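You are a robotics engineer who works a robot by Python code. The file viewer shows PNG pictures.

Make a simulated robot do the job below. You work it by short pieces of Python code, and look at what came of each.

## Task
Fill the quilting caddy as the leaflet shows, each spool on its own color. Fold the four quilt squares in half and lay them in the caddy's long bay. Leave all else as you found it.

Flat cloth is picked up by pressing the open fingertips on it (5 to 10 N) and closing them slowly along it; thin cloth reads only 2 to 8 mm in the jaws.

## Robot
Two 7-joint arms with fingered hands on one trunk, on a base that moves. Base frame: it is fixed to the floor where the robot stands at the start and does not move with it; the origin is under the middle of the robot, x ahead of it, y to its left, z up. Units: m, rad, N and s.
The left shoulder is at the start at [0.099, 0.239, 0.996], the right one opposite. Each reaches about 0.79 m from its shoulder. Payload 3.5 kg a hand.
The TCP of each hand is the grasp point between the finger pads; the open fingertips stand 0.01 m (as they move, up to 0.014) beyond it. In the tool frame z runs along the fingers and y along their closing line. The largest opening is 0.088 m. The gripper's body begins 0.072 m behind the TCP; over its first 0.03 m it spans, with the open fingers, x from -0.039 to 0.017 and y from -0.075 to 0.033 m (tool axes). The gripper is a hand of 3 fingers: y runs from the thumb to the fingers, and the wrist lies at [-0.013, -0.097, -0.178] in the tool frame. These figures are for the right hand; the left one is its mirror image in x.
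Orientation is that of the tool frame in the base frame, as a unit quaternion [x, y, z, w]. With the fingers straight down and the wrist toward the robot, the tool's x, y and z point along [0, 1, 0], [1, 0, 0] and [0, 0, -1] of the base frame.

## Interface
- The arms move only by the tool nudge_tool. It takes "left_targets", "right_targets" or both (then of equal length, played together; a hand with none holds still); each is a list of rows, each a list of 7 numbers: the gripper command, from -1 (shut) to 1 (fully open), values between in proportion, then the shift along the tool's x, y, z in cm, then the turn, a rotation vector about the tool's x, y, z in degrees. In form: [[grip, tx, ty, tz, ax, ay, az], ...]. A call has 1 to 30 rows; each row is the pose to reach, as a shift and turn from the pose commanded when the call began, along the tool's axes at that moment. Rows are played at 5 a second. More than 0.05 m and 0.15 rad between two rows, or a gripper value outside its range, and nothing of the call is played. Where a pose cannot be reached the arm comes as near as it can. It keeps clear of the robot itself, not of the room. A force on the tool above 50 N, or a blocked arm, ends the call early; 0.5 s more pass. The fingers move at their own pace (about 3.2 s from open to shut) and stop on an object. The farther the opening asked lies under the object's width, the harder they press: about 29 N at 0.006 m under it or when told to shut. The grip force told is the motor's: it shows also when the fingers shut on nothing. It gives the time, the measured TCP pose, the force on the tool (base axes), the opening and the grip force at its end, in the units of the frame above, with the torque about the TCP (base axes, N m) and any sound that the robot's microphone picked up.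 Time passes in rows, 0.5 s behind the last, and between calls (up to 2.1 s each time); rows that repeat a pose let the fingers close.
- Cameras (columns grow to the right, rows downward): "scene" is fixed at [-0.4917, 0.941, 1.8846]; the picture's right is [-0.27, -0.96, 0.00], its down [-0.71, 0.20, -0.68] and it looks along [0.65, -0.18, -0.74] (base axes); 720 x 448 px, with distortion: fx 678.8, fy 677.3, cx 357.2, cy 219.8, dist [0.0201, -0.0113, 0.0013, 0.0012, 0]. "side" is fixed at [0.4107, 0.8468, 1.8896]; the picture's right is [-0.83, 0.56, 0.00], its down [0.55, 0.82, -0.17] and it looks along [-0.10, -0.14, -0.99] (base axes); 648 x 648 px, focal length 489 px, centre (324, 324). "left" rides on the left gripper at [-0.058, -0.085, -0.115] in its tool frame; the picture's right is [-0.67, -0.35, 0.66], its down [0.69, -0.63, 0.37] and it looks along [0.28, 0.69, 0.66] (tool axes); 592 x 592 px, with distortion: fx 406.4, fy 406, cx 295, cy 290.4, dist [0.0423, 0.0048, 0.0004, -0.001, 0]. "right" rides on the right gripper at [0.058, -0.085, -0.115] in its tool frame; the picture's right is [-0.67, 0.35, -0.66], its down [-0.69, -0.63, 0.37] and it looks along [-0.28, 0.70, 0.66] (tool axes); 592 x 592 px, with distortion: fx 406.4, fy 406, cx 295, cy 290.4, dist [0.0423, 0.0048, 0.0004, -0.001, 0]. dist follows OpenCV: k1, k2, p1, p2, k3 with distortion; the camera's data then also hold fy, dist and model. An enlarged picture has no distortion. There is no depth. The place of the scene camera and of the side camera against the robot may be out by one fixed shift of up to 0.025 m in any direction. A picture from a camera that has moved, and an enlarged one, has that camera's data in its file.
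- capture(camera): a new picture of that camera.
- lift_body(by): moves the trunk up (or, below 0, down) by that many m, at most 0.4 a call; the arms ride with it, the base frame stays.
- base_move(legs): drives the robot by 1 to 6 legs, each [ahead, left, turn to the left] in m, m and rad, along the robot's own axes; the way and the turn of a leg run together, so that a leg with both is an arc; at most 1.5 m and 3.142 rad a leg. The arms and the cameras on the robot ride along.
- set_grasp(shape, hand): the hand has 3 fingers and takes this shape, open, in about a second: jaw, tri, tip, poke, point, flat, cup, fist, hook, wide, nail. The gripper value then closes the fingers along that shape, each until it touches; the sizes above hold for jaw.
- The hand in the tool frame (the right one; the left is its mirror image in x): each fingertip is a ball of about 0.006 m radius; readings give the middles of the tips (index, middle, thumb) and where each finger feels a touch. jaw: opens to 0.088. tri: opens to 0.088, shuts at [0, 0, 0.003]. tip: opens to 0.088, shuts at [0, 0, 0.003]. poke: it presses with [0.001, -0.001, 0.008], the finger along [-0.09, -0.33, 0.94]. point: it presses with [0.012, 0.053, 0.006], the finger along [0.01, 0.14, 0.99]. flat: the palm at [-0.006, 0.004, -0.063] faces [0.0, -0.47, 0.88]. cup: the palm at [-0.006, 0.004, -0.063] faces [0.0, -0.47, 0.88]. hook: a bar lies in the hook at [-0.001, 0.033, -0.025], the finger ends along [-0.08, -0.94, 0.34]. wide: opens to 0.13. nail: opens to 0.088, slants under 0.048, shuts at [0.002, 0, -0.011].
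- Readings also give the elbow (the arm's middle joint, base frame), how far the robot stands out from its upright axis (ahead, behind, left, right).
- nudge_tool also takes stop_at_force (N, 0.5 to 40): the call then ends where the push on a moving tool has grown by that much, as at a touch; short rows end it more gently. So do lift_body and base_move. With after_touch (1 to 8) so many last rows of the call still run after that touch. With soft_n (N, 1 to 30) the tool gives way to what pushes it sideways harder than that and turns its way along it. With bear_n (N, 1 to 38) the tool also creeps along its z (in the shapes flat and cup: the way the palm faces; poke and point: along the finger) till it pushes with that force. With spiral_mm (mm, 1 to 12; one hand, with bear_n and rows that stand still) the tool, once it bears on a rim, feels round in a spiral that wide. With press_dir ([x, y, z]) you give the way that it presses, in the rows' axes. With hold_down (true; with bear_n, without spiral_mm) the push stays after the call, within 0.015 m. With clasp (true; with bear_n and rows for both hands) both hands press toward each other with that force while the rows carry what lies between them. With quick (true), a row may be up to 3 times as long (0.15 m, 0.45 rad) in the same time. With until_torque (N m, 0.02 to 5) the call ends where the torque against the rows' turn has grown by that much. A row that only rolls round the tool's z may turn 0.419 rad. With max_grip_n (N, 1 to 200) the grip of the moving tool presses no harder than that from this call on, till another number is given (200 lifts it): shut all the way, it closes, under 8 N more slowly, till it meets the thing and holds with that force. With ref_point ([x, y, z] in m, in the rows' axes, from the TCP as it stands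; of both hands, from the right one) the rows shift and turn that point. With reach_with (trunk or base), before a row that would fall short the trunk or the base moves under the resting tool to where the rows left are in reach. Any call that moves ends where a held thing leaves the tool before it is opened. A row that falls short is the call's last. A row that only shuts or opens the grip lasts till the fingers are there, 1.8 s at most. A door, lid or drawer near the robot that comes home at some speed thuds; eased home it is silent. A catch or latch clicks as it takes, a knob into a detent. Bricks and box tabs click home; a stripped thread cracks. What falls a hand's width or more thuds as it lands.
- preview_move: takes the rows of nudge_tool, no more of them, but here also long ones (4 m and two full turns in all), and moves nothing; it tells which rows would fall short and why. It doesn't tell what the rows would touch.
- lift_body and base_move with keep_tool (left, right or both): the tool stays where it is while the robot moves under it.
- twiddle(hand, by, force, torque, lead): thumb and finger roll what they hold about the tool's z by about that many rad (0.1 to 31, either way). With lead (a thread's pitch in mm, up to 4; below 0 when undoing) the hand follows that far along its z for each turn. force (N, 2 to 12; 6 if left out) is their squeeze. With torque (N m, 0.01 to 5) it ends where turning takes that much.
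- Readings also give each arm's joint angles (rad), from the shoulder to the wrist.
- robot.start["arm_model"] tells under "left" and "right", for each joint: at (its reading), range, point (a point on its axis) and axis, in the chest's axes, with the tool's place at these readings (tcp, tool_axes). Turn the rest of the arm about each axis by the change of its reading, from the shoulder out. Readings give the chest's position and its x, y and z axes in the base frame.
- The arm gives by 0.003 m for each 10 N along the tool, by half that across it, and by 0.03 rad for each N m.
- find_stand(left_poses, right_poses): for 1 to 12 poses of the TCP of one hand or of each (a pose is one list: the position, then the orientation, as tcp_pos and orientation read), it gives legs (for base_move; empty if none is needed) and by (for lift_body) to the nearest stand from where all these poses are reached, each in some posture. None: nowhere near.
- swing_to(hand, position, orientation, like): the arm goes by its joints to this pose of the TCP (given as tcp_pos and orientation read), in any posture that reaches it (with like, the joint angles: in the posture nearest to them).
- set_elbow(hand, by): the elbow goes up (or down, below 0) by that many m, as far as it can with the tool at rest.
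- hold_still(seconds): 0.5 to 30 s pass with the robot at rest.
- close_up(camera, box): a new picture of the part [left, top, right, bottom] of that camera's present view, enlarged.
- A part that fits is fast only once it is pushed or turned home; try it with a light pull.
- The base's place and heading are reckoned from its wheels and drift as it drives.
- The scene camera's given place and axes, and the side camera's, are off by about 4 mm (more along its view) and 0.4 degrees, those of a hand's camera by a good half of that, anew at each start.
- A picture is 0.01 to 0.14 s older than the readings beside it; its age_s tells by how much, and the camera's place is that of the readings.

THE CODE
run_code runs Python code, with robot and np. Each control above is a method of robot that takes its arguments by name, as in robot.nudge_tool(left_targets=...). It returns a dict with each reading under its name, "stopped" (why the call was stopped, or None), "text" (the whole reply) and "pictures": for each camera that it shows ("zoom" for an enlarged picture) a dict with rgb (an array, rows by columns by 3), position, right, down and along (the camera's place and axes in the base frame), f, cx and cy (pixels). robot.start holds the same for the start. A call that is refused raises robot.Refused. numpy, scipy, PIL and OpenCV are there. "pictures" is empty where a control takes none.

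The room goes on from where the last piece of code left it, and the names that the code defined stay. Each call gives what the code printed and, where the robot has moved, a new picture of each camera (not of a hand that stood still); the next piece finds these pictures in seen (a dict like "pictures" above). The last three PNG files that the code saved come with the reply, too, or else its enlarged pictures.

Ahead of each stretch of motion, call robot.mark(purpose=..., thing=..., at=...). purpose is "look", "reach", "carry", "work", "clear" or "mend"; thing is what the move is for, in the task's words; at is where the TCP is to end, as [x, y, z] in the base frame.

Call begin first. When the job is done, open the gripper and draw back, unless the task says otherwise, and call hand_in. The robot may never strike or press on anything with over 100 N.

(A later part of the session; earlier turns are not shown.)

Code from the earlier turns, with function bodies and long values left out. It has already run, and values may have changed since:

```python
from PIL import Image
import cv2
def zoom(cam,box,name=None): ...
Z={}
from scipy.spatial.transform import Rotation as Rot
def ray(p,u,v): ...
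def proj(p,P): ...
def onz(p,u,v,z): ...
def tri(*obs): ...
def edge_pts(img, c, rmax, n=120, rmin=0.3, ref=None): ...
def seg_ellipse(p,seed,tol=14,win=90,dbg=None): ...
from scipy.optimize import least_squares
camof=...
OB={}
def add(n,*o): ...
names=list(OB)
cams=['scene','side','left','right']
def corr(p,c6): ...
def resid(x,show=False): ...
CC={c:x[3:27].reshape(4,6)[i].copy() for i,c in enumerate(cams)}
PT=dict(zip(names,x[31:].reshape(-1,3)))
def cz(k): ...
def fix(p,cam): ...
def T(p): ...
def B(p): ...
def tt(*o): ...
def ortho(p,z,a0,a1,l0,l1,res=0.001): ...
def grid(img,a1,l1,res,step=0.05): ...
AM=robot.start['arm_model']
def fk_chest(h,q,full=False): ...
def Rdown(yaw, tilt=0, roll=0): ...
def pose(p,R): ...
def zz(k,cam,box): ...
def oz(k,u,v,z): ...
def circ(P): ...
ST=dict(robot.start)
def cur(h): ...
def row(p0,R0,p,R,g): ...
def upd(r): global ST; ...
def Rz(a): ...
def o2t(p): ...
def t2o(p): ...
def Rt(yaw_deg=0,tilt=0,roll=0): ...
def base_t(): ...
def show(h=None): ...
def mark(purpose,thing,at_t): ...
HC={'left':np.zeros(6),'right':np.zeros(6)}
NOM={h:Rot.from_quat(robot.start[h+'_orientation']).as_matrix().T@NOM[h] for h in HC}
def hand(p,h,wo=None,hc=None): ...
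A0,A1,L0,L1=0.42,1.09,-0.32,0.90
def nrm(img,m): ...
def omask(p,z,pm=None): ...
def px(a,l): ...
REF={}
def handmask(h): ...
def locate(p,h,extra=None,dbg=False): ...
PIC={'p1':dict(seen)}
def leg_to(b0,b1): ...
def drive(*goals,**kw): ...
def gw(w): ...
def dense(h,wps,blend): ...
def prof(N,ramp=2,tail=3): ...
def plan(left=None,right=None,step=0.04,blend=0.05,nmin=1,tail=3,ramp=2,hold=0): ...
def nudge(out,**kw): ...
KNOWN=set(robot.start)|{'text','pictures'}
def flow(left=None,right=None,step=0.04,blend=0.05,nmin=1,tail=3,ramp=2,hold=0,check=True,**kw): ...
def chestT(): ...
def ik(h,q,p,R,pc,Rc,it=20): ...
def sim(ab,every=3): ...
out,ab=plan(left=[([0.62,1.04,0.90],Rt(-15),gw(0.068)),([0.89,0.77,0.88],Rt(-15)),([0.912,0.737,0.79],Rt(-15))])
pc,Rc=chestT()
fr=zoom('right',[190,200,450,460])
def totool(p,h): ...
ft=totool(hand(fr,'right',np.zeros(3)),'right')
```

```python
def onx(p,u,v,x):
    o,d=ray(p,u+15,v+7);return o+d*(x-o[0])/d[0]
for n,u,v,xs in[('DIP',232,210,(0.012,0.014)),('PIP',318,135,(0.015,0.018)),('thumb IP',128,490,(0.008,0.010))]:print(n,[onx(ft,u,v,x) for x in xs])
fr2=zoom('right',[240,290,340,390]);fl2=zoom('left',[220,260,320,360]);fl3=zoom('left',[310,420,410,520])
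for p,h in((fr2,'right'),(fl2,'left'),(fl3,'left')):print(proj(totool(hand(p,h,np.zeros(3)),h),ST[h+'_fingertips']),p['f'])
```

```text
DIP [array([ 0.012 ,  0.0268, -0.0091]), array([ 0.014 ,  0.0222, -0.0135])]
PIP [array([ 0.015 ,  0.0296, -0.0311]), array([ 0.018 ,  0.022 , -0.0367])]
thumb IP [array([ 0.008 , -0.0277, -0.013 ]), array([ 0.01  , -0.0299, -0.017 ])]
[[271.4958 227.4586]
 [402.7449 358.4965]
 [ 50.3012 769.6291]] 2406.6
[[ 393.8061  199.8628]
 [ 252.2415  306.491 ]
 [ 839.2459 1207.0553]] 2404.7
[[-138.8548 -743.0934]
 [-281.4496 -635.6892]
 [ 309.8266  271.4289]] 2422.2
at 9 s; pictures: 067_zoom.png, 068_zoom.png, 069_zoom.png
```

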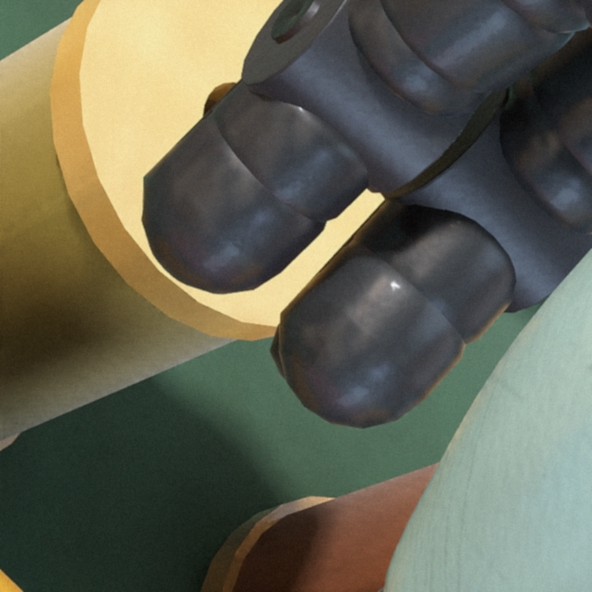

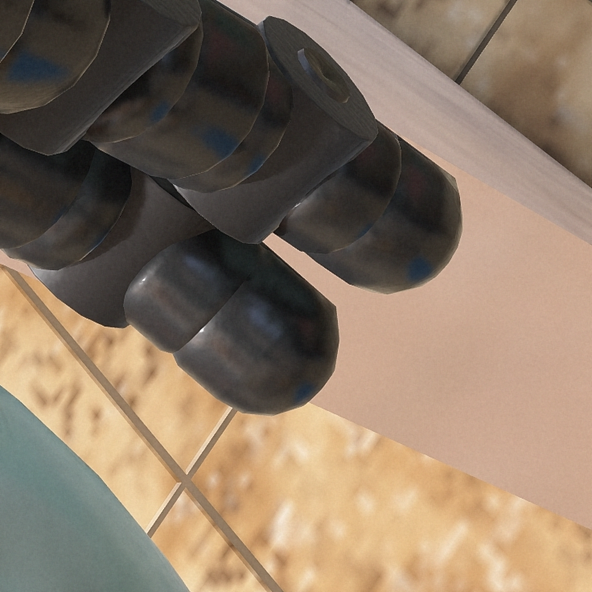

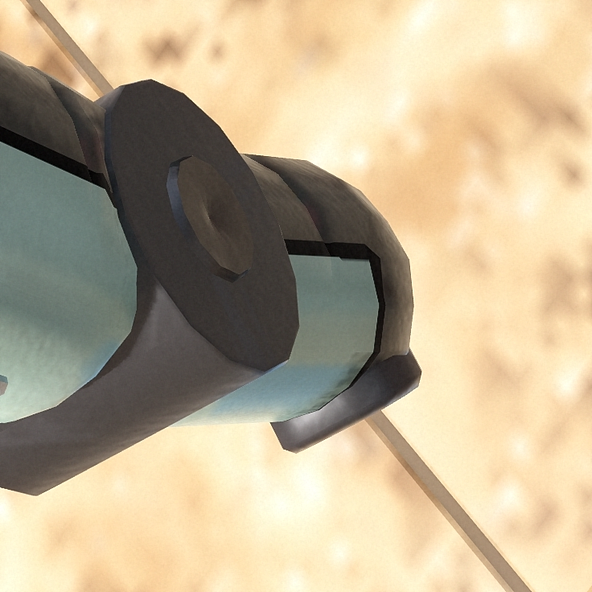

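```python
def hole(p,q,P,dbg=None):
    # centroid of the dark bore near the predicted place P (base/world); p raw picture, q corrected camera
    uv=proj(q,P);d=np.linalg.norm(P-q['position']);rp=p['f']*0.0044/d
    g=cv2.cvtColor(p['rgb'],cv2.COLOR_RGB2GRAY).astype(np.float32);H,W=g.shape
    if not(rp*2<uv[0]<W-rp*2 and rp*2<uv[1]<H-rp*2):return None
    ring=P+0.0075*np.array([[np.cos(a),np.sin(a),0] for a in np.linspace(0,2*np.pi,24,endpoint=False)]);pr=proj(q,ring)-uv;c=uv.copy()
    for it in range(4):
        m=np.zeros((H,W),np.uint8);cv2.fillPoly(m,[np.round(pr*(1.35 if it==0 else 1)+c).astype(np.int32)],1);v=g[m>0]
        hi=np.percentile(v,85);lo=np.percentile(v,5);w=np.clip((hi-g-0.15*(hi-lo))/(0.35*(hi-lo)+1e-6),0,1)*m
        yy,xx=np.nonzero(m);c=np.array([(xx*w[yy,xx]).sum(),(yy*w[yy,xx]).sum()])/w.sum()
    return c,hi,lo
HOB=[]  # (landmark, hand, picture, u, v, stop id, sigma px)
for pk,h,cols in(('p2','right',['red','orange','yellow','green','purple','blue']),('p3','right',['red','green','purple']),('p3','left',['green','purple'])):
    p=PIC[pk][h];q=hand(p,h)
    for c in cols:
        o=hole(p,q,PT['sp_'+c]);print(pk,h,c,proj(q,PT['sp_'+c]).round(1),o);HOB.append(('sp_'+c,h,p,*o[0],2,0.5))
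HOB+=[('cl_red_fl','right',PIC['p2']['right'],41,256.5,2,1.0),('cl_yellow_fl','right',PIC['p2']['right'],311,474,2,1.0),('cl_red_fl','left',PIC['p3']['left'],573,149,2,1.0),
('cl_yellow_fl','right',PIC['p1']['right'],79,160,1,1.0),('cl_yellow_fr','right',PIC['p1']['right'],263,348,1,1.0),('cl_blue_fl','right',PIC['p1']['right'],281,362,1,1.0),('cl_red_fr','right',PIC['p1']['right'],42,131,1,1.0),('cl_blue_fr','right',PIC['p1']['right'],415,491,1,1.0),('cl_beige_fl','right',PIC['p1']['right'],433,506,1,1.0),('cl_red_fl','left',PIC['p1']['left'],263,121,1,1.0)]
FOB=[]
def addtip(p,h,i,u,v,s=0.0006):
    q=totool(p,h);FOB.append((h,*ray(q,u,v),np.array(ST[h+'_fingertips'][i]),s))
addtip(fr2,'right',0,221,215);addtip(fr2,'right',1,361,346);addtip(fl2,'left',0,385,215);addtip(fl2,'left',1,260,335);addtip(fl3,'left',2,288,288,0.001)
def bundle(show=True):
    global CC,PT,HC,WOS
    obs=[]
    for n in names:
        for k,u,v in OB[n]:obs.append((n,camof[k],Z[k],u,v,0,1.2))
    obs+=HOB;ns=max(o[5] for o in obs)
    pre=[]
    for n,c,p,u,v,sid,s in obs:
        o,d=ray(p,u,v);Rtool=np.stack([p[k] for k in('right','down','along')],1)@NOM[c].T if c in HC else np.eye(3)
        pre.append((names.index(n),cams.index(c),o,d,Rtool,sid,s/p['f']))
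    def res(x,show=False):
        sh=x[:3];C=x[3:27].reshape(4,6).copy();zs=x[27:31];W=np.r_[np.zeros(3),x[31:31+3*ns]].reshape(-1,3);P=x[31+3*ns:].reshape(-1,3)
        r=list(sh/0.015)
        for i in range(4):
            s=1 if i<2 else 0.6;r+=list(C[i,:3]/(0.003*s))+list(C[i,3:]/np.radians(0.3*s))
        C[:2,:3]+=sh;Rm=[Rot.from_rotvec(c[3:]).as_matrix() for c in C];RW=[Rz(w[2]) for w in W]
        for j,i,o,d,Rl,sid,s in pre:
            o2=RW[sid]@(o+Rl@C[i,:3])+[W[sid,0],W[sid,1],0];d2=RW[sid]@Rl@Rm[i]@Rl.T@d;w=P[j]-o2;e=np.cross(d2,w)
            r+=list(e/max(0.0004 if sid==0 else 0.0006,np.linalg.norm(w)*s))
            if show and np.linalg.norm(e)>0.001:print(names[j],cams[i],sid,round(np.linalg.norm(e)*1000,1))
        for h,o,d,p,s in FOB:
            i=cams.index(h);e=np.cross(Rm[i]@d,p-o-C[i,:3]);r+=list(e/s)
            if show:print('tip',h,round(np.linalg.norm(e)*1000,1))
        for n,p in zip(names,P):
            for j,(pf,s) in enumerate((('cl_',0.0007),('disc_',0.0002),('sp_',0.0002))):
                if n.startswith(pf): r.append((p[2]-zs[j])/s)
            if n.startswith('tip_') and n!='tip_stub': r.append((p[2]-zs[3])/0.0004)
        return np.array(r)
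    x0=np.r_[np.zeros(27),0.76,0.773,0.81,0.81,np.zeros(3*ns),np.array([PT[n] for n in names]).ravel()]
    sol=least_squares(res,x0,loss='soft_l1',x_scale=0.001);x=sol.x;res(x,show)
    C=x[3:27].reshape(4,6);print('shift',x[:3]);print(C);print('z',x[27:31]);WOS=x[31:31+3*ns].reshape(-1,3);print(WOS)
    print('sd',np.sqrt(np.diag(np.linalg.inv(sol.jac.T@sol.jac)))[15:31])
    return C,x[:3],WOS,dict(zip(names,x[31+3*ns:].reshape(-1,3)))
C,sh,WOS,PT2=bundle()
for n in('sp_red','sp_blue','disc_purple','disc_red','cl_beige_nr'):print(n,T(PT2[n])-T(PT[n]))
```

```text
p2 right red [238.1 314.3] (array([239.8263, 314.4747]), np.float32(198.0), np.float32(25.0))
p2 right orange [258.2 267.3] (array([259.5999, 267.4207]), np.float32(201.0), np.float32(35.0))
p2 right yellow [210.1 223.9] (array([211.7568, 223.9614]), np.float32(204.0), np.float32(30.150002))
p2 right green [237.2 138.7] (array([238.4918, 138.43  ]), np.float32(201.0), np.float32(48.25))
p2 right purple [277.1 140.4] (array([278.1682, 139.9655]), np.float32(209.0), np.float32(74.55))
p2 right blue [326.5 196.3] (array([327.7251, 196.1813]), np.float32(204.95), np.float32(70.600006))
p3 right red [334.6 498.8] (array([338.9691, 500.7216]), np.float32(202.0), np.float32(5.700001))
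p3 right green [307.3 151.8] (array([309.805 , 151.8073]), np.float32(246.0), np.float32(51.0))
p3 right purple [358.4 153.8] (array([360.7908, 153.78  ]), np.float32(250.0), np.float32(86.85))
p3 left green [341.9  44.7] (array([340.6836,  42.8293]), np.float32(231.0), np.float32(67.85))
p3 left purple [324.8  18.5] (array([323.4017,  16.9045]), np.float32(234.35), np.float32(76.0))
cl_beige_fr side 0 1.5
cl_blue_nr side 0 1.5
cl_red_fr side 0 1.3
cl_red_fl scene 0 1.1
cl_red_fl right 2 1.5
cl_yellow_fl right 2 25.1
cl_red_fl left 2 1.8
cl_yellow_fl right 1 1.0
cl_red_fr right 1 1.3
cl_red_fl left 1 2.4
tip right 0.6
tip right 0.2
tip left 0.9
tip left 0.8
tip left 0.5
shift [-0.0021  0.0096 -0.0061]
[[-0.0007 -0.0004 -0.0023 -0.0015  0.0015 -0.0014]
 [ 0.0006  0.0008  0.0019  0.001   0.0007 -0.0004]
 [-0.0031 -0.002  -0.0027 -0.0006 -0.0047  0.0007]
 [-0.0015  0.0018 -0.0013 -0.0015  0.001   0.0015]]
z [0.7605 0.7752 0.8139 0.8153]
[[-0.0001  0.0019  0.0015]
 [-0.0007  0.0074  0.0032]]
sd [0.0008 0.001  0.0012 0.0023 0.0025 0.0018 0.0008 0.0011 0.0013 0.0018 0.0018 0.0023 0.0017 0.0017 0.0016 0.0016]
sp_red [-0.0017 -0.0006  0.003 ]
sp_blue [-0.0011 -0.0005  0.003 ]
disc_purple [-0.0006 -0.0027  0.0018]
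disc_red [-0.0009 -0.0021  0.0018]
cl_beige_nr [-0.0009 -0.0024  0.0017]
at 9 s; pictures: none, as the robot has not moved
```

```python
HOB=[o for o in HOB if not(o[0]=='cl_yellow_fl' and o[5]==2) and not(o[0]=='cl_red_fl' and o[1]=='left' and o[5]==1)]
def adopt(C,sh,WOS,PT2):
    global PT,OBJ,ZT
    CC['scene']=C[0].copy();CC['side']=C[1].copy();CC['scene'][:3]+=sh;CC['side'][:3]+=sh
    HC['left']=C[2].copy();HC['right']=C[3].copy();PT=PT2
    zc=np.mean([PT[n][2] for n in names if n.startswith('cl_')]);zs=PT['sp_red'][2];zd=PT['disc_red'][2]
    o1,o2=ortho(cz('c1_side'),zc,A0,A1,L0,L1),ortho(cz('c2_side'),zc,A0,A1,L0,L1);c=int(px(0,0.29)[0]);o1[:,:c]=o2[:,:c]
    REF['cloth']=(o1,REF['cloth'][1],zc);ZT=zs-0.054
    OBJ={n:T(PT[n]) for n in names}
    OBJ['tin']=np.r_[circ([oz('tin_side',u,v,zs-0.01) for u,v in[(328,160),(477,160),(403,83),(403,237)]])[0],zs-0.009]
    OBJ['wax']=np.mean([oz('wax_side',u,v,zs-0.009) for u,v in[(372,221),(516,284),(494,341),(350,279)]],0)
    OBJ['thimble']=tt(('th_side',314,322),('th_scene',350,208))[0]
    OBJ['slot']=np.mean([oz('seat_side',u,v,zd+0.0136) for u,v in[(78,231),(231,294),(193,368),(39,307)]],0)
    OBJ['ring']=np.r_[circ([oz('seat_side',u,v,zd+0.0136) for u,v in[(45,416),(88,432),(114,478),(104,535),(62,572),(20,577),(0,429)]])[0],zd+0.0136]
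    print('ZT',ZT,'zc',zc,'zd',zd)
    for k in OBJ:
        if not k.startswith('cl_'):print(k,OBJ[k].round(4))
C,sh,WOS,PT2=bundle();adopt(C,sh,WOS,PT2);WO=WOS[1].copy()
def boxpts(c,d,yaw=0):
    return [np.array(c)+Rz(yaw)@np.array([sx*d[0]/2,sy*d[1]/2,sz]) for sz in(0,-d[2]) for sx,sy in((-1,-1),(-1,1),(1,1),(1,-1))]
def drawbox(img,q,pts,col=(255,0,0)):
    uv=proj(q,B(np.array(pts)))
    for i,j in[(0,1),(1,2),(2,3),(3,0),(4,5),(5,6),(6,7),(7,4),(0,4),(1,5),(2,6),(3,7)]:cv2.line(img,tuple(np.round(uv[i]*16).astype(int)),tuple(np.round(uv[j]*16).astype(int)),col,1,cv2.LINE_AA,4)
def drawcirc(img,q,c,d,col=(255,0,0)):
    a=np.linspace(0,2*np.pi,60);uv=proj(q,B(np.array(c)+d/2*np.stack([np.cos(a),np.sin(a),0*a],1)))
    cv2.polylines(img,[np.round(uv*16).astype(np.int32)],True,col,1,cv2.LINE_AA,4)
def drawcyl(img,q,top,d,h,col=(255,0,0)): drawcirc(img,q,top,d,col);drawcirc(img,q,np.array(top)-[0,0,h],d,col)
w=zoom('right',[110,260,390,560]);img=w['rgb'].copy();q=hand(w,'right')
drawbox(img,q,boxpts(OBJ['wax'],(0.016,0.042,0.045),np.radians(-1.2)))
for c in('red','yellow','orange'):drawcyl(img,q,OBJ['sp_'+c],0.034,0.054)
Image.fromarray(cv2.resize(img,None,fx=1.5,fy=1.5,interpolation=cv2.INTER_CUBIC)).save('d.png')
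show('right')
```

```text
cl_beige_fr side 0 1.5
cl_blue_nr side 0 1.4
cl_red_fr side 0 1.2
cl_red_fl side 0 1.0
cl_red_fl right 2 1.2
cl_red_fl left 2 2.0
cl_red_fr right 1 1.3
tip right 0.6
tip right 0.2
tip left 0.9
tip left 0.8
tip left 0.5
shift [-0.0022  0.0093 -0.0071]
[[-0.0004 -0.0007 -0.0025 -0.0014  0.0011 -0.0015]
 [ 0.0003  0.0011  0.002   0.0007  0.0004 -0.0003]
 [-0.003  -0.0019 -0.0029  0.0001 -0.0059  0.0007]
 [-0.0013  0.0018 -0.0014 -0.001   0.0004  0.0018]]
z [0.7603 0.7751 0.814  0.8151]
[[0.001  0.001  0.0035]
 [0.0007 0.0065 0.0042]]
sd [0.0008 0.001  0.0012 0.0023 0.0025 0.0018 0.0008 0.0011 0.0013 0.0018 0.0018 0.0023 0.0017 0.0017 0.0016 0.0016]
ZT 0.760029856281831 zc 0.7603140621732497 zd 0.7750515141232758
disc_red [0.8067 0.1274 0.7751]
disc_orange [0.8068 0.0552 0.7751]
disc_yellow [ 0.8067 -0.0169  0.7751]
disc_green [ 0.8069 -0.089   0.7751]
disc_blue [ 0.807  -0.1609  0.7751]
disc_purple [ 0.807  -0.2331  0.7751]
tip_purple [ 0.8078 -0.2336  0.8151]
tip_blue [ 0.8074 -0.1615  0.8152]
tip_green [ 0.8073 -0.0892  0.8152]
tip_yellow [ 0.807  -0.0169  0.8151]
tip_orange [0.8075 0.0551 0.8151]
tip_red [0.8069 0.1275 0.8152]
tip_stub [ 0.8703 -0.2142  0.7937]
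sp_blue [1.0139 0.6767 0.814 ]
sp_purple [1.0117 0.7701 0.814 ]
sp_green [0.9511 0.8013 0.814 ]
sp_orange [0.8317 0.6983 0.814 ]
sp_yellow [0.8273 0.7599 0.814 ]
sp_red [0.772  0.6888 0.814 ]
tin [0.9111 0.7358 0.805 ]
wax [0.7794 0.7591 0.805 ]
thimble [0.7593 0.4745 0.782 ]
slot [ 0.9278 -0.2145  0.7887]
ring [ 0.9947 -0.2141  0.7887]
t 8.8 stopped None base [0.163  0.6276] -0.3 chest [0.242 0.631 0.997]
right [0.7778 0.7621 0.8418] yaw 1.1 zaxis [-0.004 -0.002 -1.   ] w 0.0269 gf 0.2 F [1.9 2.3 2. ] elbow [0.577 0.484 1.089] q [ 2.26  0.28 -1.7   1.22 -2.19  1.39 -2.03]
at 9 s; pictures: d.png
```

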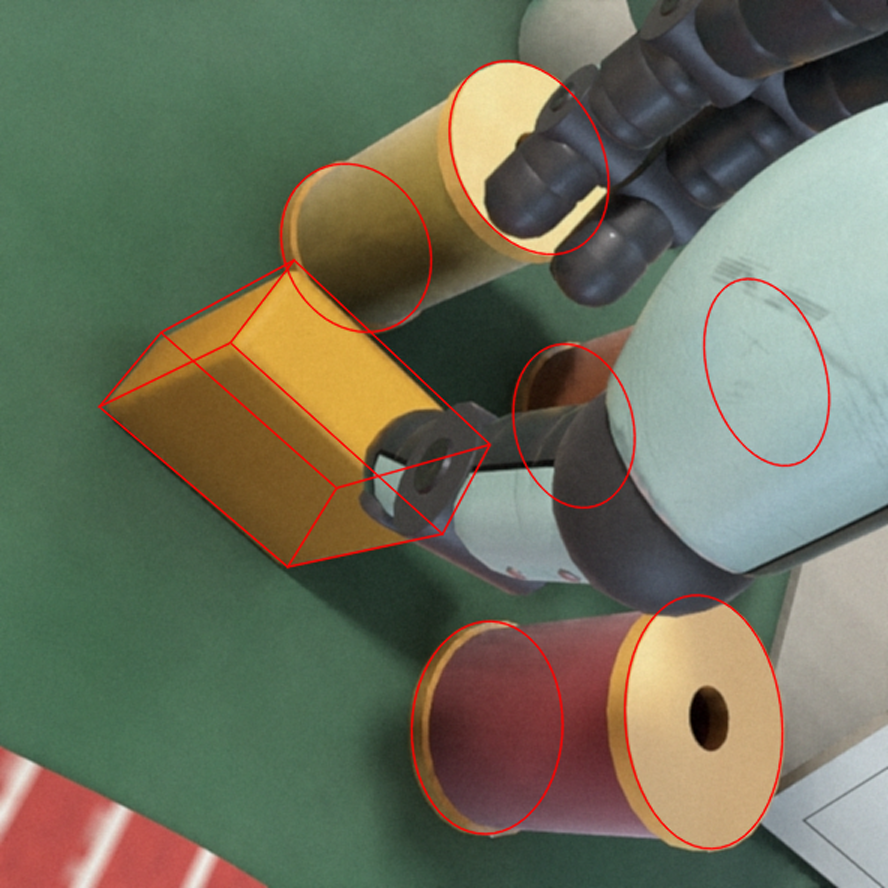

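```python
KNOWN|={"left joints allow a turn about the tool's z of","right joints allow a turn about the tool's z of"}
tin=OBJ['tin']
for yaw in(10,20,28):
    out,ab=plan(right=[([tin[0],tin[1],0.845],Rt(yaw),gw(0.066)),([tin[0],tin[1],0.792],Rt(yaw))],blend=0.02)
    print(yaw,robot.preview_move(**out)['text'])
sim(ab)
```

```text
10 right hand would fall short: row 5, 6, 7, 8 (row 5: the arm would meet the robot's body; short by 0.016 m and 0.017 rad; the last pose is in reach with the trunk moved by -0.05 m; with reach_with the robot looks for a place from which the rows are in reach)
right fingertips at the last pose, as now bent (base frame): [[0.362, 1.128, 0.789], [0.372, 1.118, 0.789], [0.336, 1.097, 0.789]]
20 right hand would fall short: row 5, 6, 7, 8 (row 5: joint 7 at its end (1 is at the shoulder); short by 0.009 m and 0.017 rad; the last pose is in reach with the trunk moved by -0.05 m; with reach_with the robot looks for a place from which the rows are in reach)
right fingertips at the last pose, as now bent (base frame): [[0.359, 1.13, 0.789], [0.37, 1.122, 0.789], [0.339, 1.094, 0.789]]
28 right hand would fall short: row 5, 6, 7, 8 (row 5: joint 7 at its end (1 is at the shoulder); short by 0.011 m and 0.035 rad; the last pose is in reach with the trunk moved by -0.05 m; with reach_with the robot looks for a place from which the rows are in reach)
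right fingertips at the last pose, as now bent (base frame): [[0.356, 1.131, 0.789], [0.369, 1.124, 0.789], [0.341, 1.093, 0.789]]
right 0 [0.788 0.76  0.842] elbow [0.581 0.484 1.081] q [ 2.24  0.28 -1.7   1.17 -2.17  1.35 -2.1 ] err 0.000
right 3 [0.874 0.743 0.844] elbow [0.587 0.493 1.037] q [ 2.1   0.21 -1.57  0.69 -1.94  1.11 -2.77] err 0.000
right 6 [0.911 0.736 0.802] elbow [0.564 0.546 0.987] q [ 2.02  0.13 -1.67  0.44 -1.61  0.94 -2.97] err 0.107
right 7 [0.911 0.736 0.792] elbow [0.567 0.54  0.983] q [ 2.01  0.11 -1.71  0.42 -1.57  0.91 -2.97] err 0.098
at 9 s; pictures: scene, side
```

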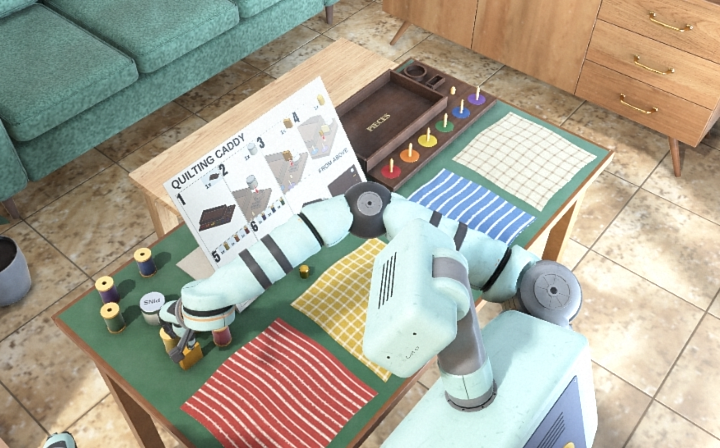

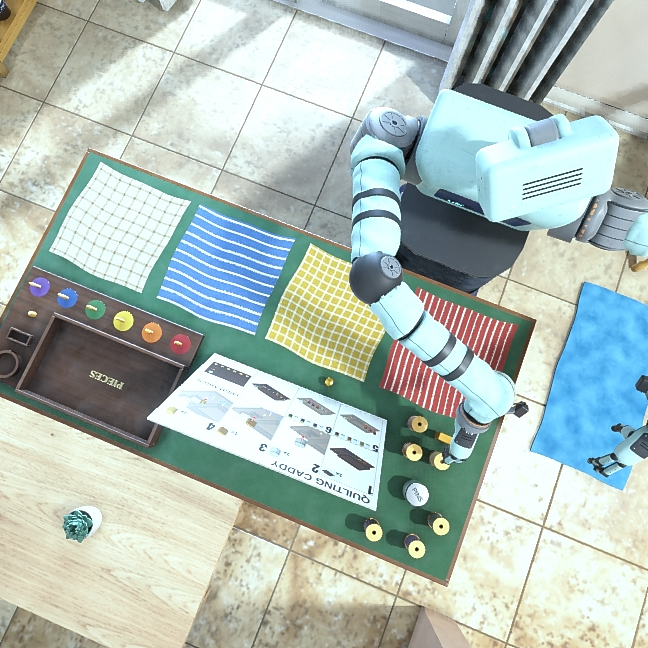

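```python
mark('reach','pin tin',[tin[0],tin[1],0.792])
r=upd(robot.lift_body(by=-0.05,keep_tool='both'));show();print(ST['chest axes'],ST['trunk travel left (down, up)'],ST['stands out'])
for yaw in(0,10,20):
    out,ab=plan(right=[([tin[0],tin[1],0.845],Rt(yaw),gw(0.066)),([tin[0],tin[1],0.792],Rt(yaw))],blend=0.02)
    print(yaw,robot.preview_move(**out)['text']);sim(ab,9)
```

```text
t 10.3 stopped None base [0.163  0.6276] -0.3 chest [0.269 0.631 0.938]
left [0.6762 1.0219 0.9023] yaw -14.9 zaxis [ 0.001 -0.004 -1.   ] w 0.0679 gf 0.0 F [-0.6  0.9  1.1] elbow [0.333 1.164 0.986] q [-0.31  1.72  1.17  1.96  2.17 -1.49  0.68]
right [0.7772 0.7625 0.8428] yaw 1.2 zaxis [-0.004 -0.002 -1.   ] w 0.0269 gf 0.1 F [0.5 2.  0.3] elbow [0.594 0.473 1.064] q [ 2.46  0.37 -1.64  1.32 -2.17  1.53 -2.08]
[[0.7543, 0.4933, -0.4332], [-0.5482, 0.8363, -0.002], [0.3613, 0.239, 0.9013]] [-0.042, 0.413] [0.66, 0.26, 0.6, 0.3]
0 right hand would fall short: row 5, 6 (row 5: the arm would meet the robot's body; short by 0.011 m and 0.0 rad; another posture of the arm reaches the last pose; with reach_with the robot looks for a place from which the rows are in reach)
right fingertips at the last pose, as now bent (base frame): [[0.366, 1.126, 0.788], [0.374, 1.114, 0.788], [0.335, 1.099, 0.788]]
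right 0 [0.788 0.76  0.843] elbow [0.598 0.477 1.057] q [ 2.44  0.35 -1.65  1.25 -2.16  1.51 -2.12] err 0.000
right 7 [0.911 0.736 0.792] elbow [0.596 0.537 0.97 ] q [ 2.23  0.08 -1.63  0.44 -2.05  1.3  -2.57] err 0.000
10 every row is in reach
right fingertips at the last pose, as now bent (base frame): [[0.363, 1.128, 0.788], [0.373, 1.118, 0.788], [0.337, 1.096, 0.788]]
right 0 [0.788 0.76  0.843] elbow [0.598 0.475 1.057] q [ 2.44  0.36 -1.64  1.26 -2.16  1.5  -2.13] err 0.000
right 7 [0.911 0.736 0.792] elbow [0.607 0.512 0.974] q [ 2.21  0.17 -1.58  0.57 -2.02  1.21 -2.67] err 0.000
20 every row is in reach
right fingertips at the last pose, as now bent (base frame): [[0.36, 1.13, 0.788], [0.371, 1.122, 0.788], [0.34, 1.094, 0.788]]
right 0 [0.788 0.76  0.843] elbow [0.599 0.474 1.056] q [ 2.44  0.36 -1.64  1.26 -2.16  1.5  -2.14] err 0.000
right 7 [0.911 0.736 0.792] elbow [0.613 0.496 0.973] q [ 2.19  0.22 -1.53  0.62 -1.96  1.14 -2.85] err 0.000
at 10 s; pictures: scene, side
```

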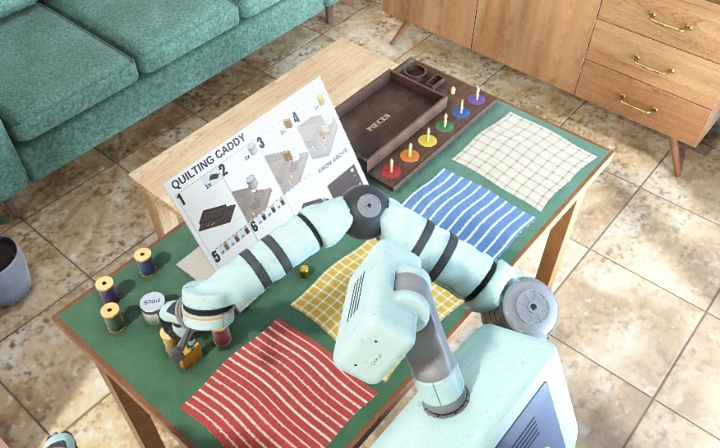

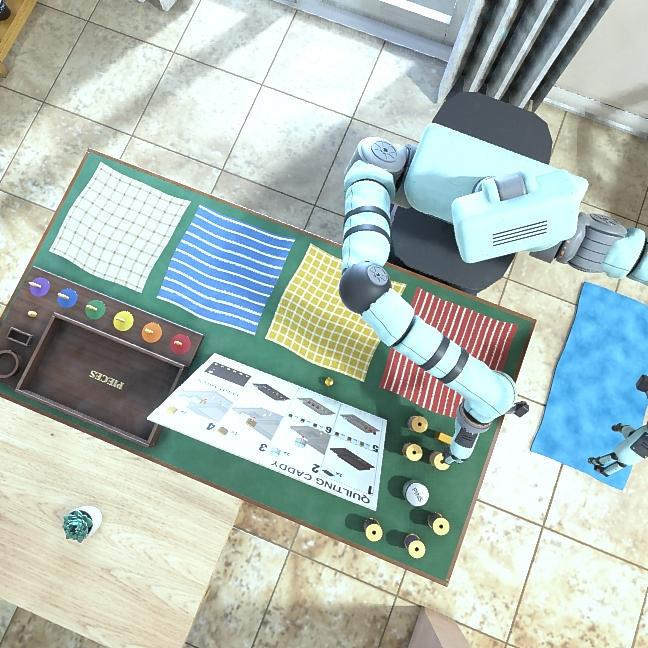

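```python
def grasp_tcp(h,c,R,z):
    off=R@np.array([0.0015 if h=='right' else -0.0015,0.0005,0]);p=o2t(t2o(c)+off);p[2]=z;return p
R=Rt(14);g=grasp_tcp('right',tin,R,0.792)
r=flow(right=[([g[0],g[1],0.85],R,gw(0.068)),(g,R)],blend=0.022,nmin=13,tail=5);print(g)
```

```text
rows 13
t 13.9 stopped None base [0.163  0.6276] -0.3 chest [0.269 0.631 0.938]
right [0.9118 0.7366 0.7916] yaw 13.9 zaxis [ 0.002  0.004 -1.   ] w 0.0679 gf 0.0 F [2.1 2.1 1. ] elbow [0.609 0.499 0.98 ] q [ 2.21  0.22 -1.58  0.65 -2.    1.18 -2.7 ]
[0.9112 0.7374 0.792 ]
at 14 s; pictures: scene, right, side
```

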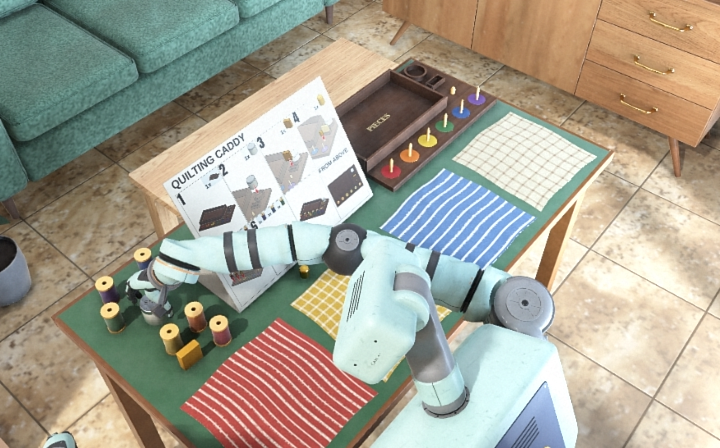

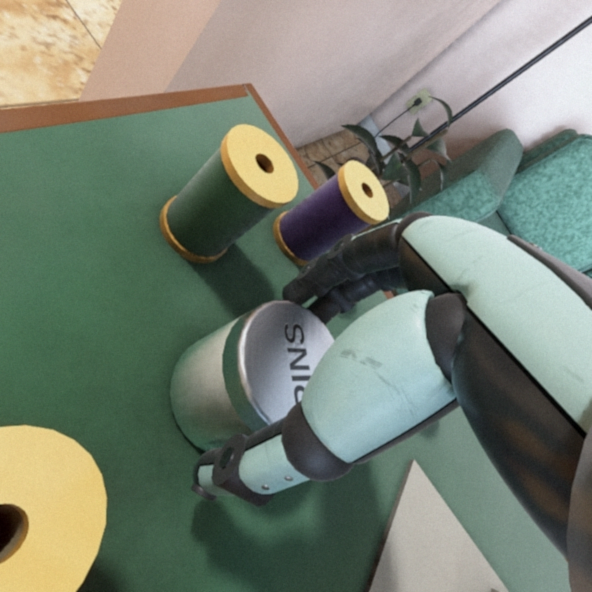

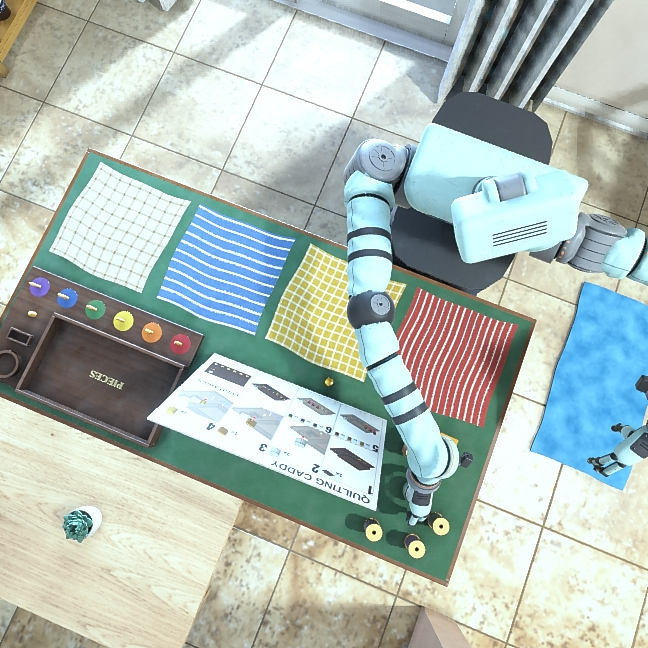

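```python
PIC['p4']=dict(seen)
def view(h,box,fn,name='d.png',sc=1.5):
    w=zoom(h,box);img=w['rgb'].copy();q=hand(w,h) if h in HC else fix(w,h);fn(img,q)
    Image.fromarray(cv2.resize(img,None,fx=sc,fy=sc,interpolation=cv2.INTER_CUBIC)).save(name);return w,q
def f(img,q):
    drawcyl(img,q,OBJ['tin'],0.048,0.045)
    for c in('green','purple','yellow'):drawcyl(img,q,OBJ['sp_'+c],0.034,0.054)
w,q=view('right',[0,110,440,550],f)
```

```text
at 14 s; pictures: d.png
```

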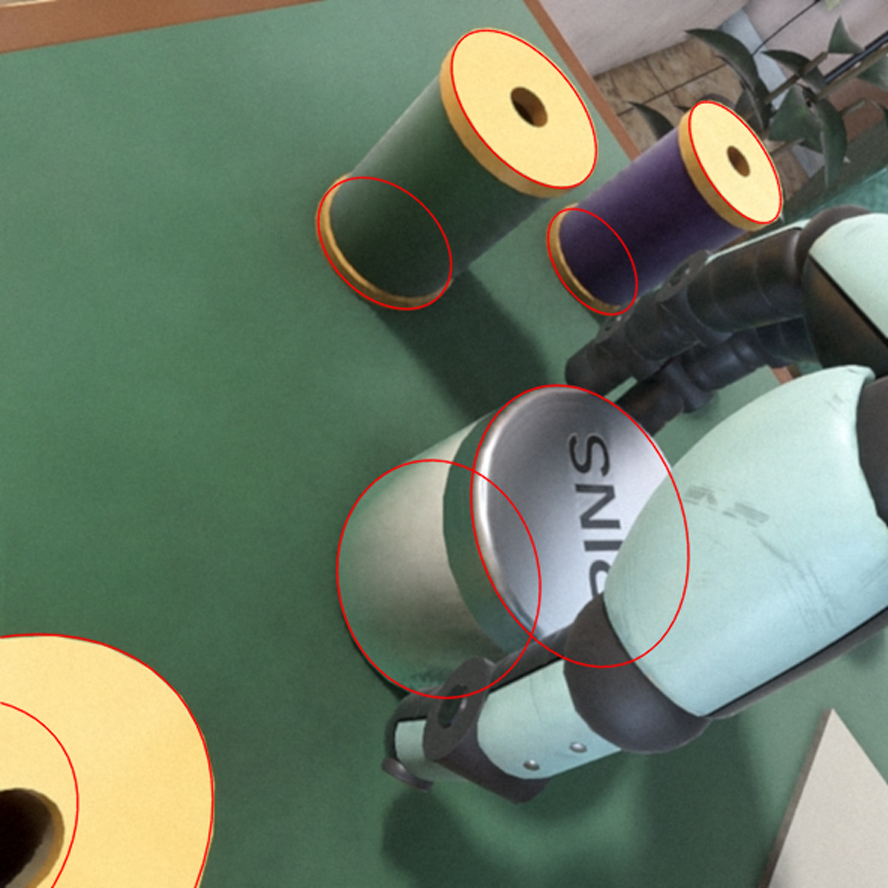

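```python
def grip(h,g,n=1,**kw):
    r=nudge({h+'_targets':[[float(g),0,0,0,0,0,0]]*n},**kw);show(h);print(ST[h+'_fingertips']);return r
r=grip('right',-1,max_grip_n=12)
w,q=view('right',[130,240,410,520],f)
```

```text
{'left_mean force': [-1.99, -1.12, 1.37], 'right_mean force': [0.59, 2.88, 1.09], 'right_touch': [[0.0034, 0.0193, 0.0026], [-0.0082, 0.0191, 0.0037], [0.0003, -0.028, 0.0026]]}
t 16.0 stopped None base [0.163  0.6276] -0.3 chest [0.269 0.631 0.938]
right [0.9118 0.7369 0.7917] yaw 13.9 zaxis [ 0.     0.003 -1.   ] w 0.0394 gf 10.2 F [2.3 2.3 1.3] elbow [0.609 0.499 0.98 ] q [ 2.21  0.22 -1.58  0.65 -2.    1.18 -2.7 ]
[[0.0051, 0.0225, 0.0027], [-0.0099, 0.022, 0.003], [0.0003, -0.0308, 0.0031]]
at 16 s; pictures: scene, right, side, d.png
```

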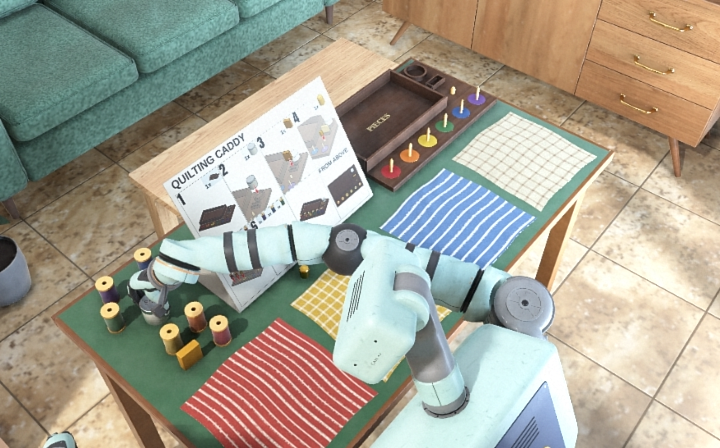

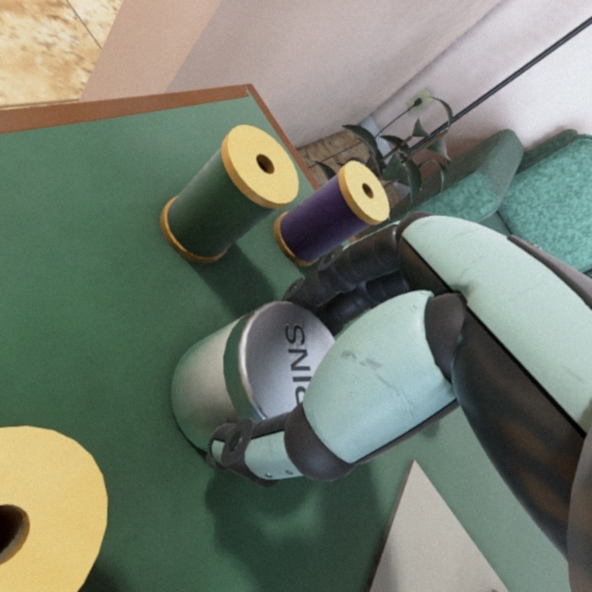

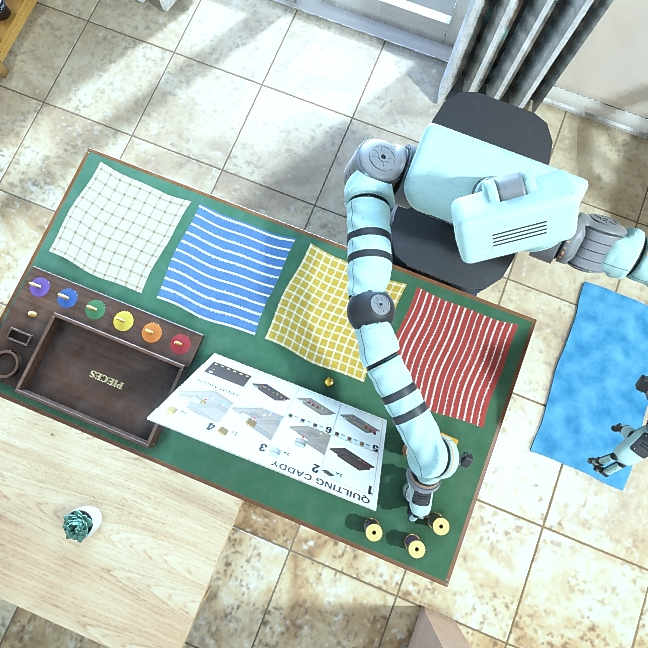

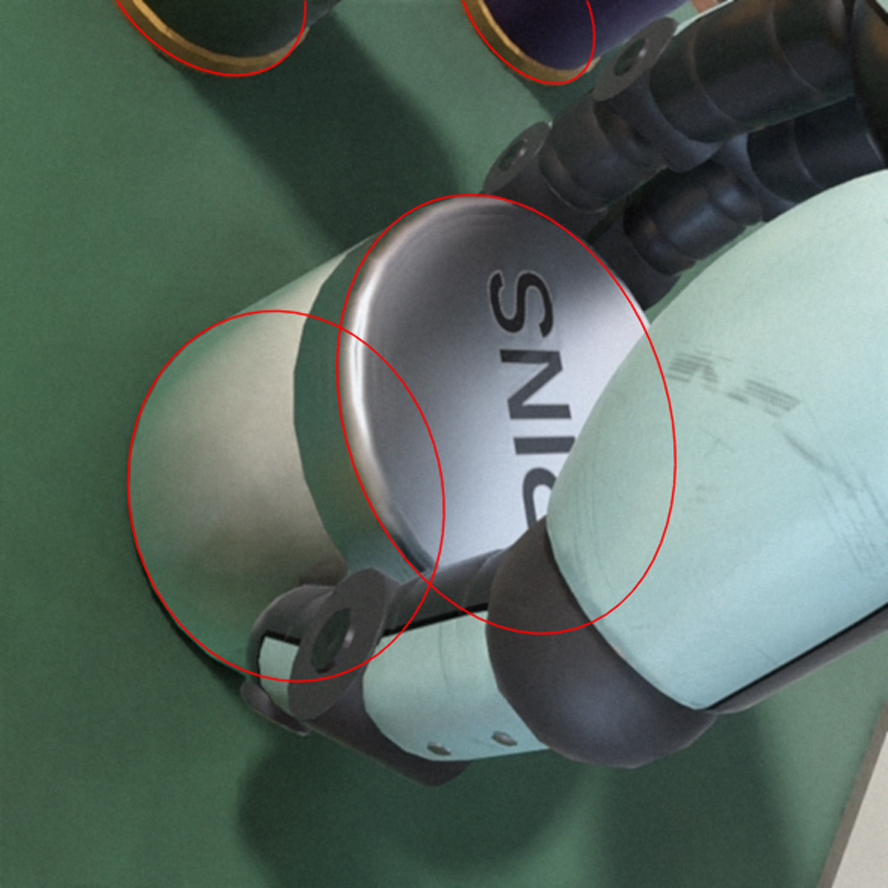

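```python
def tipsT(h):
    p,R=cur(h);return np.array([o2t(p+R@np.array(t)) for t in ST[h+'_fingertips']])
def ft_(img,q):
    for t in tipsT('right'):
        uv=proj(q,B(t));rr=q['f']*0.006/np.linalg.norm(B(t)-q['position']);cv2.circle(img,tuple(np.round(uv*16).astype(int)),int(rr*16),(0,255,0),1,cv2.LINE_AA,4)
    drawcyl(img,q,OBJ['tin'],0.048,0.045)
view('right',[180,390,300,510],ft_,'d1.png',1.2);view('side',[385,470,455,540],ft_,'d2.png',1.2);view('scene',[110,265,200,330],ft_,'d3.png',1.2)
p,R=cur('right');print('tin in tool',R.T@(t2o(OBJ['tin'])-p))
```

```text
tin in tool [-0.0009 -0.001  -0.0133]
at 16 s; pictures: d1.png, d2.png, d3.png
```

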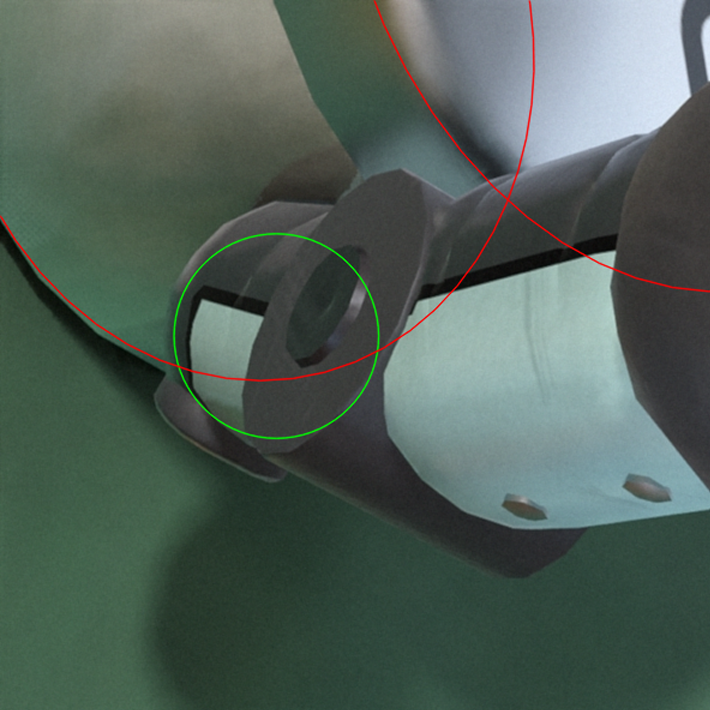

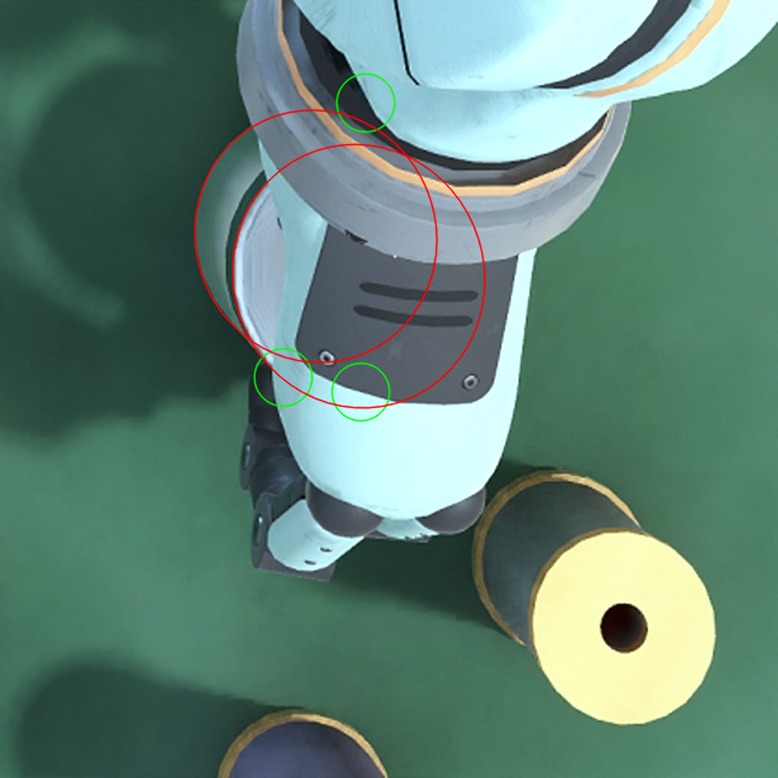

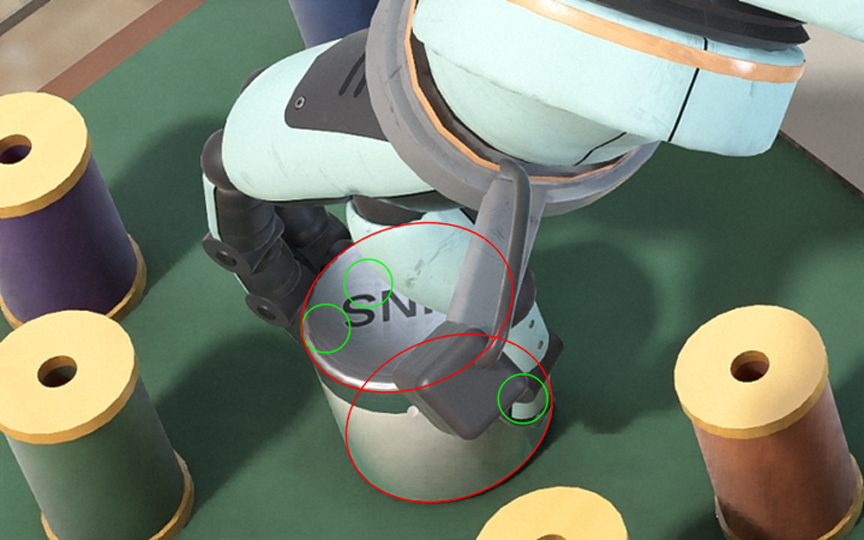

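```python
PIC['tin_grip']=zoom('right',[130,240,410,520])
p,R=cur('right');HOLD={'right':R.T@(t2o(OBJ['tin'])-p)}
ring=OBJ['ring'];mark('carry','pin tin',[ring[0],ring[1],0.807])
c=o2t(p)
r=flow(right=[([c[0],c[1],0.875],None),([0.77,0.72,0.885],Rt(8)),([0.73,0.56,0.88],Rt(0))],blend=[0.025,0.07])
print(ST.get('right_touch'),ST['right_fingertips'])
if ST['stopped'] is None and ST['right_grip_width']>0.03:
    r=drive((0.18,0.06,0))
```

```text
{'right_touch': [[0.0042, 0.0196, 0.004], [-0.0076, 0.0193, 0.0031], [-0.0001, -0.028, 0.0028]]}
rows 12
t 19.7 stopped None base [0.163  0.6276] -0.3 chest [0.269 0.63  0.938]
right [0.7303 0.5604 0.8795] yaw 0.1 zaxis [ 0.002  0.001 -1.   ] w 0.0386 gf 12.4 F [ 0.2 -0.3 -0.7] elbow [0.551 0.272 1.102] q [ 2.51  1.07 -1.66  2.05 -2.2   1.55 -2.05]
[[0.0042, 0.0196, 0.004], [-0.0076, 0.0193, 0.0031], [-0.0001, -0.028, 0.0028]] [[0.0047, 0.0227, 0.004], [-0.0093, 0.0224, 0.0025], [-0.0004, -0.0329, 0.0034]]
t 23.1 stopped None base [0.1802 0.0711] -0.47 chest [0.285 0.075 0.938]
left [0.6943 0.4657 0.9006] yaw -15.0 zaxis [-0.002 -0.005 -1.   ] w 0.0679 gf 0.1 F [-2.3  1.4 -0.2] elbow [0.35  0.607 0.985] q [-0.31  1.72  1.16  1.96  2.17 -1.49  0.67]
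right [0.7468 0.0037 0.879 ] yaw -0.1 zaxis [ 0.002 -0.004 -1.   ] w 0.0378 gf 12.0 F [ 1.2  0.6 -0.8] elbow [ 0.567 -0.284  1.102] q [ 2.51  1.07 -1.66  2.04 -2.2   1.56 -2.05]
at 23 s; pictures: scene, right, left, side, 090_zoom.png
```

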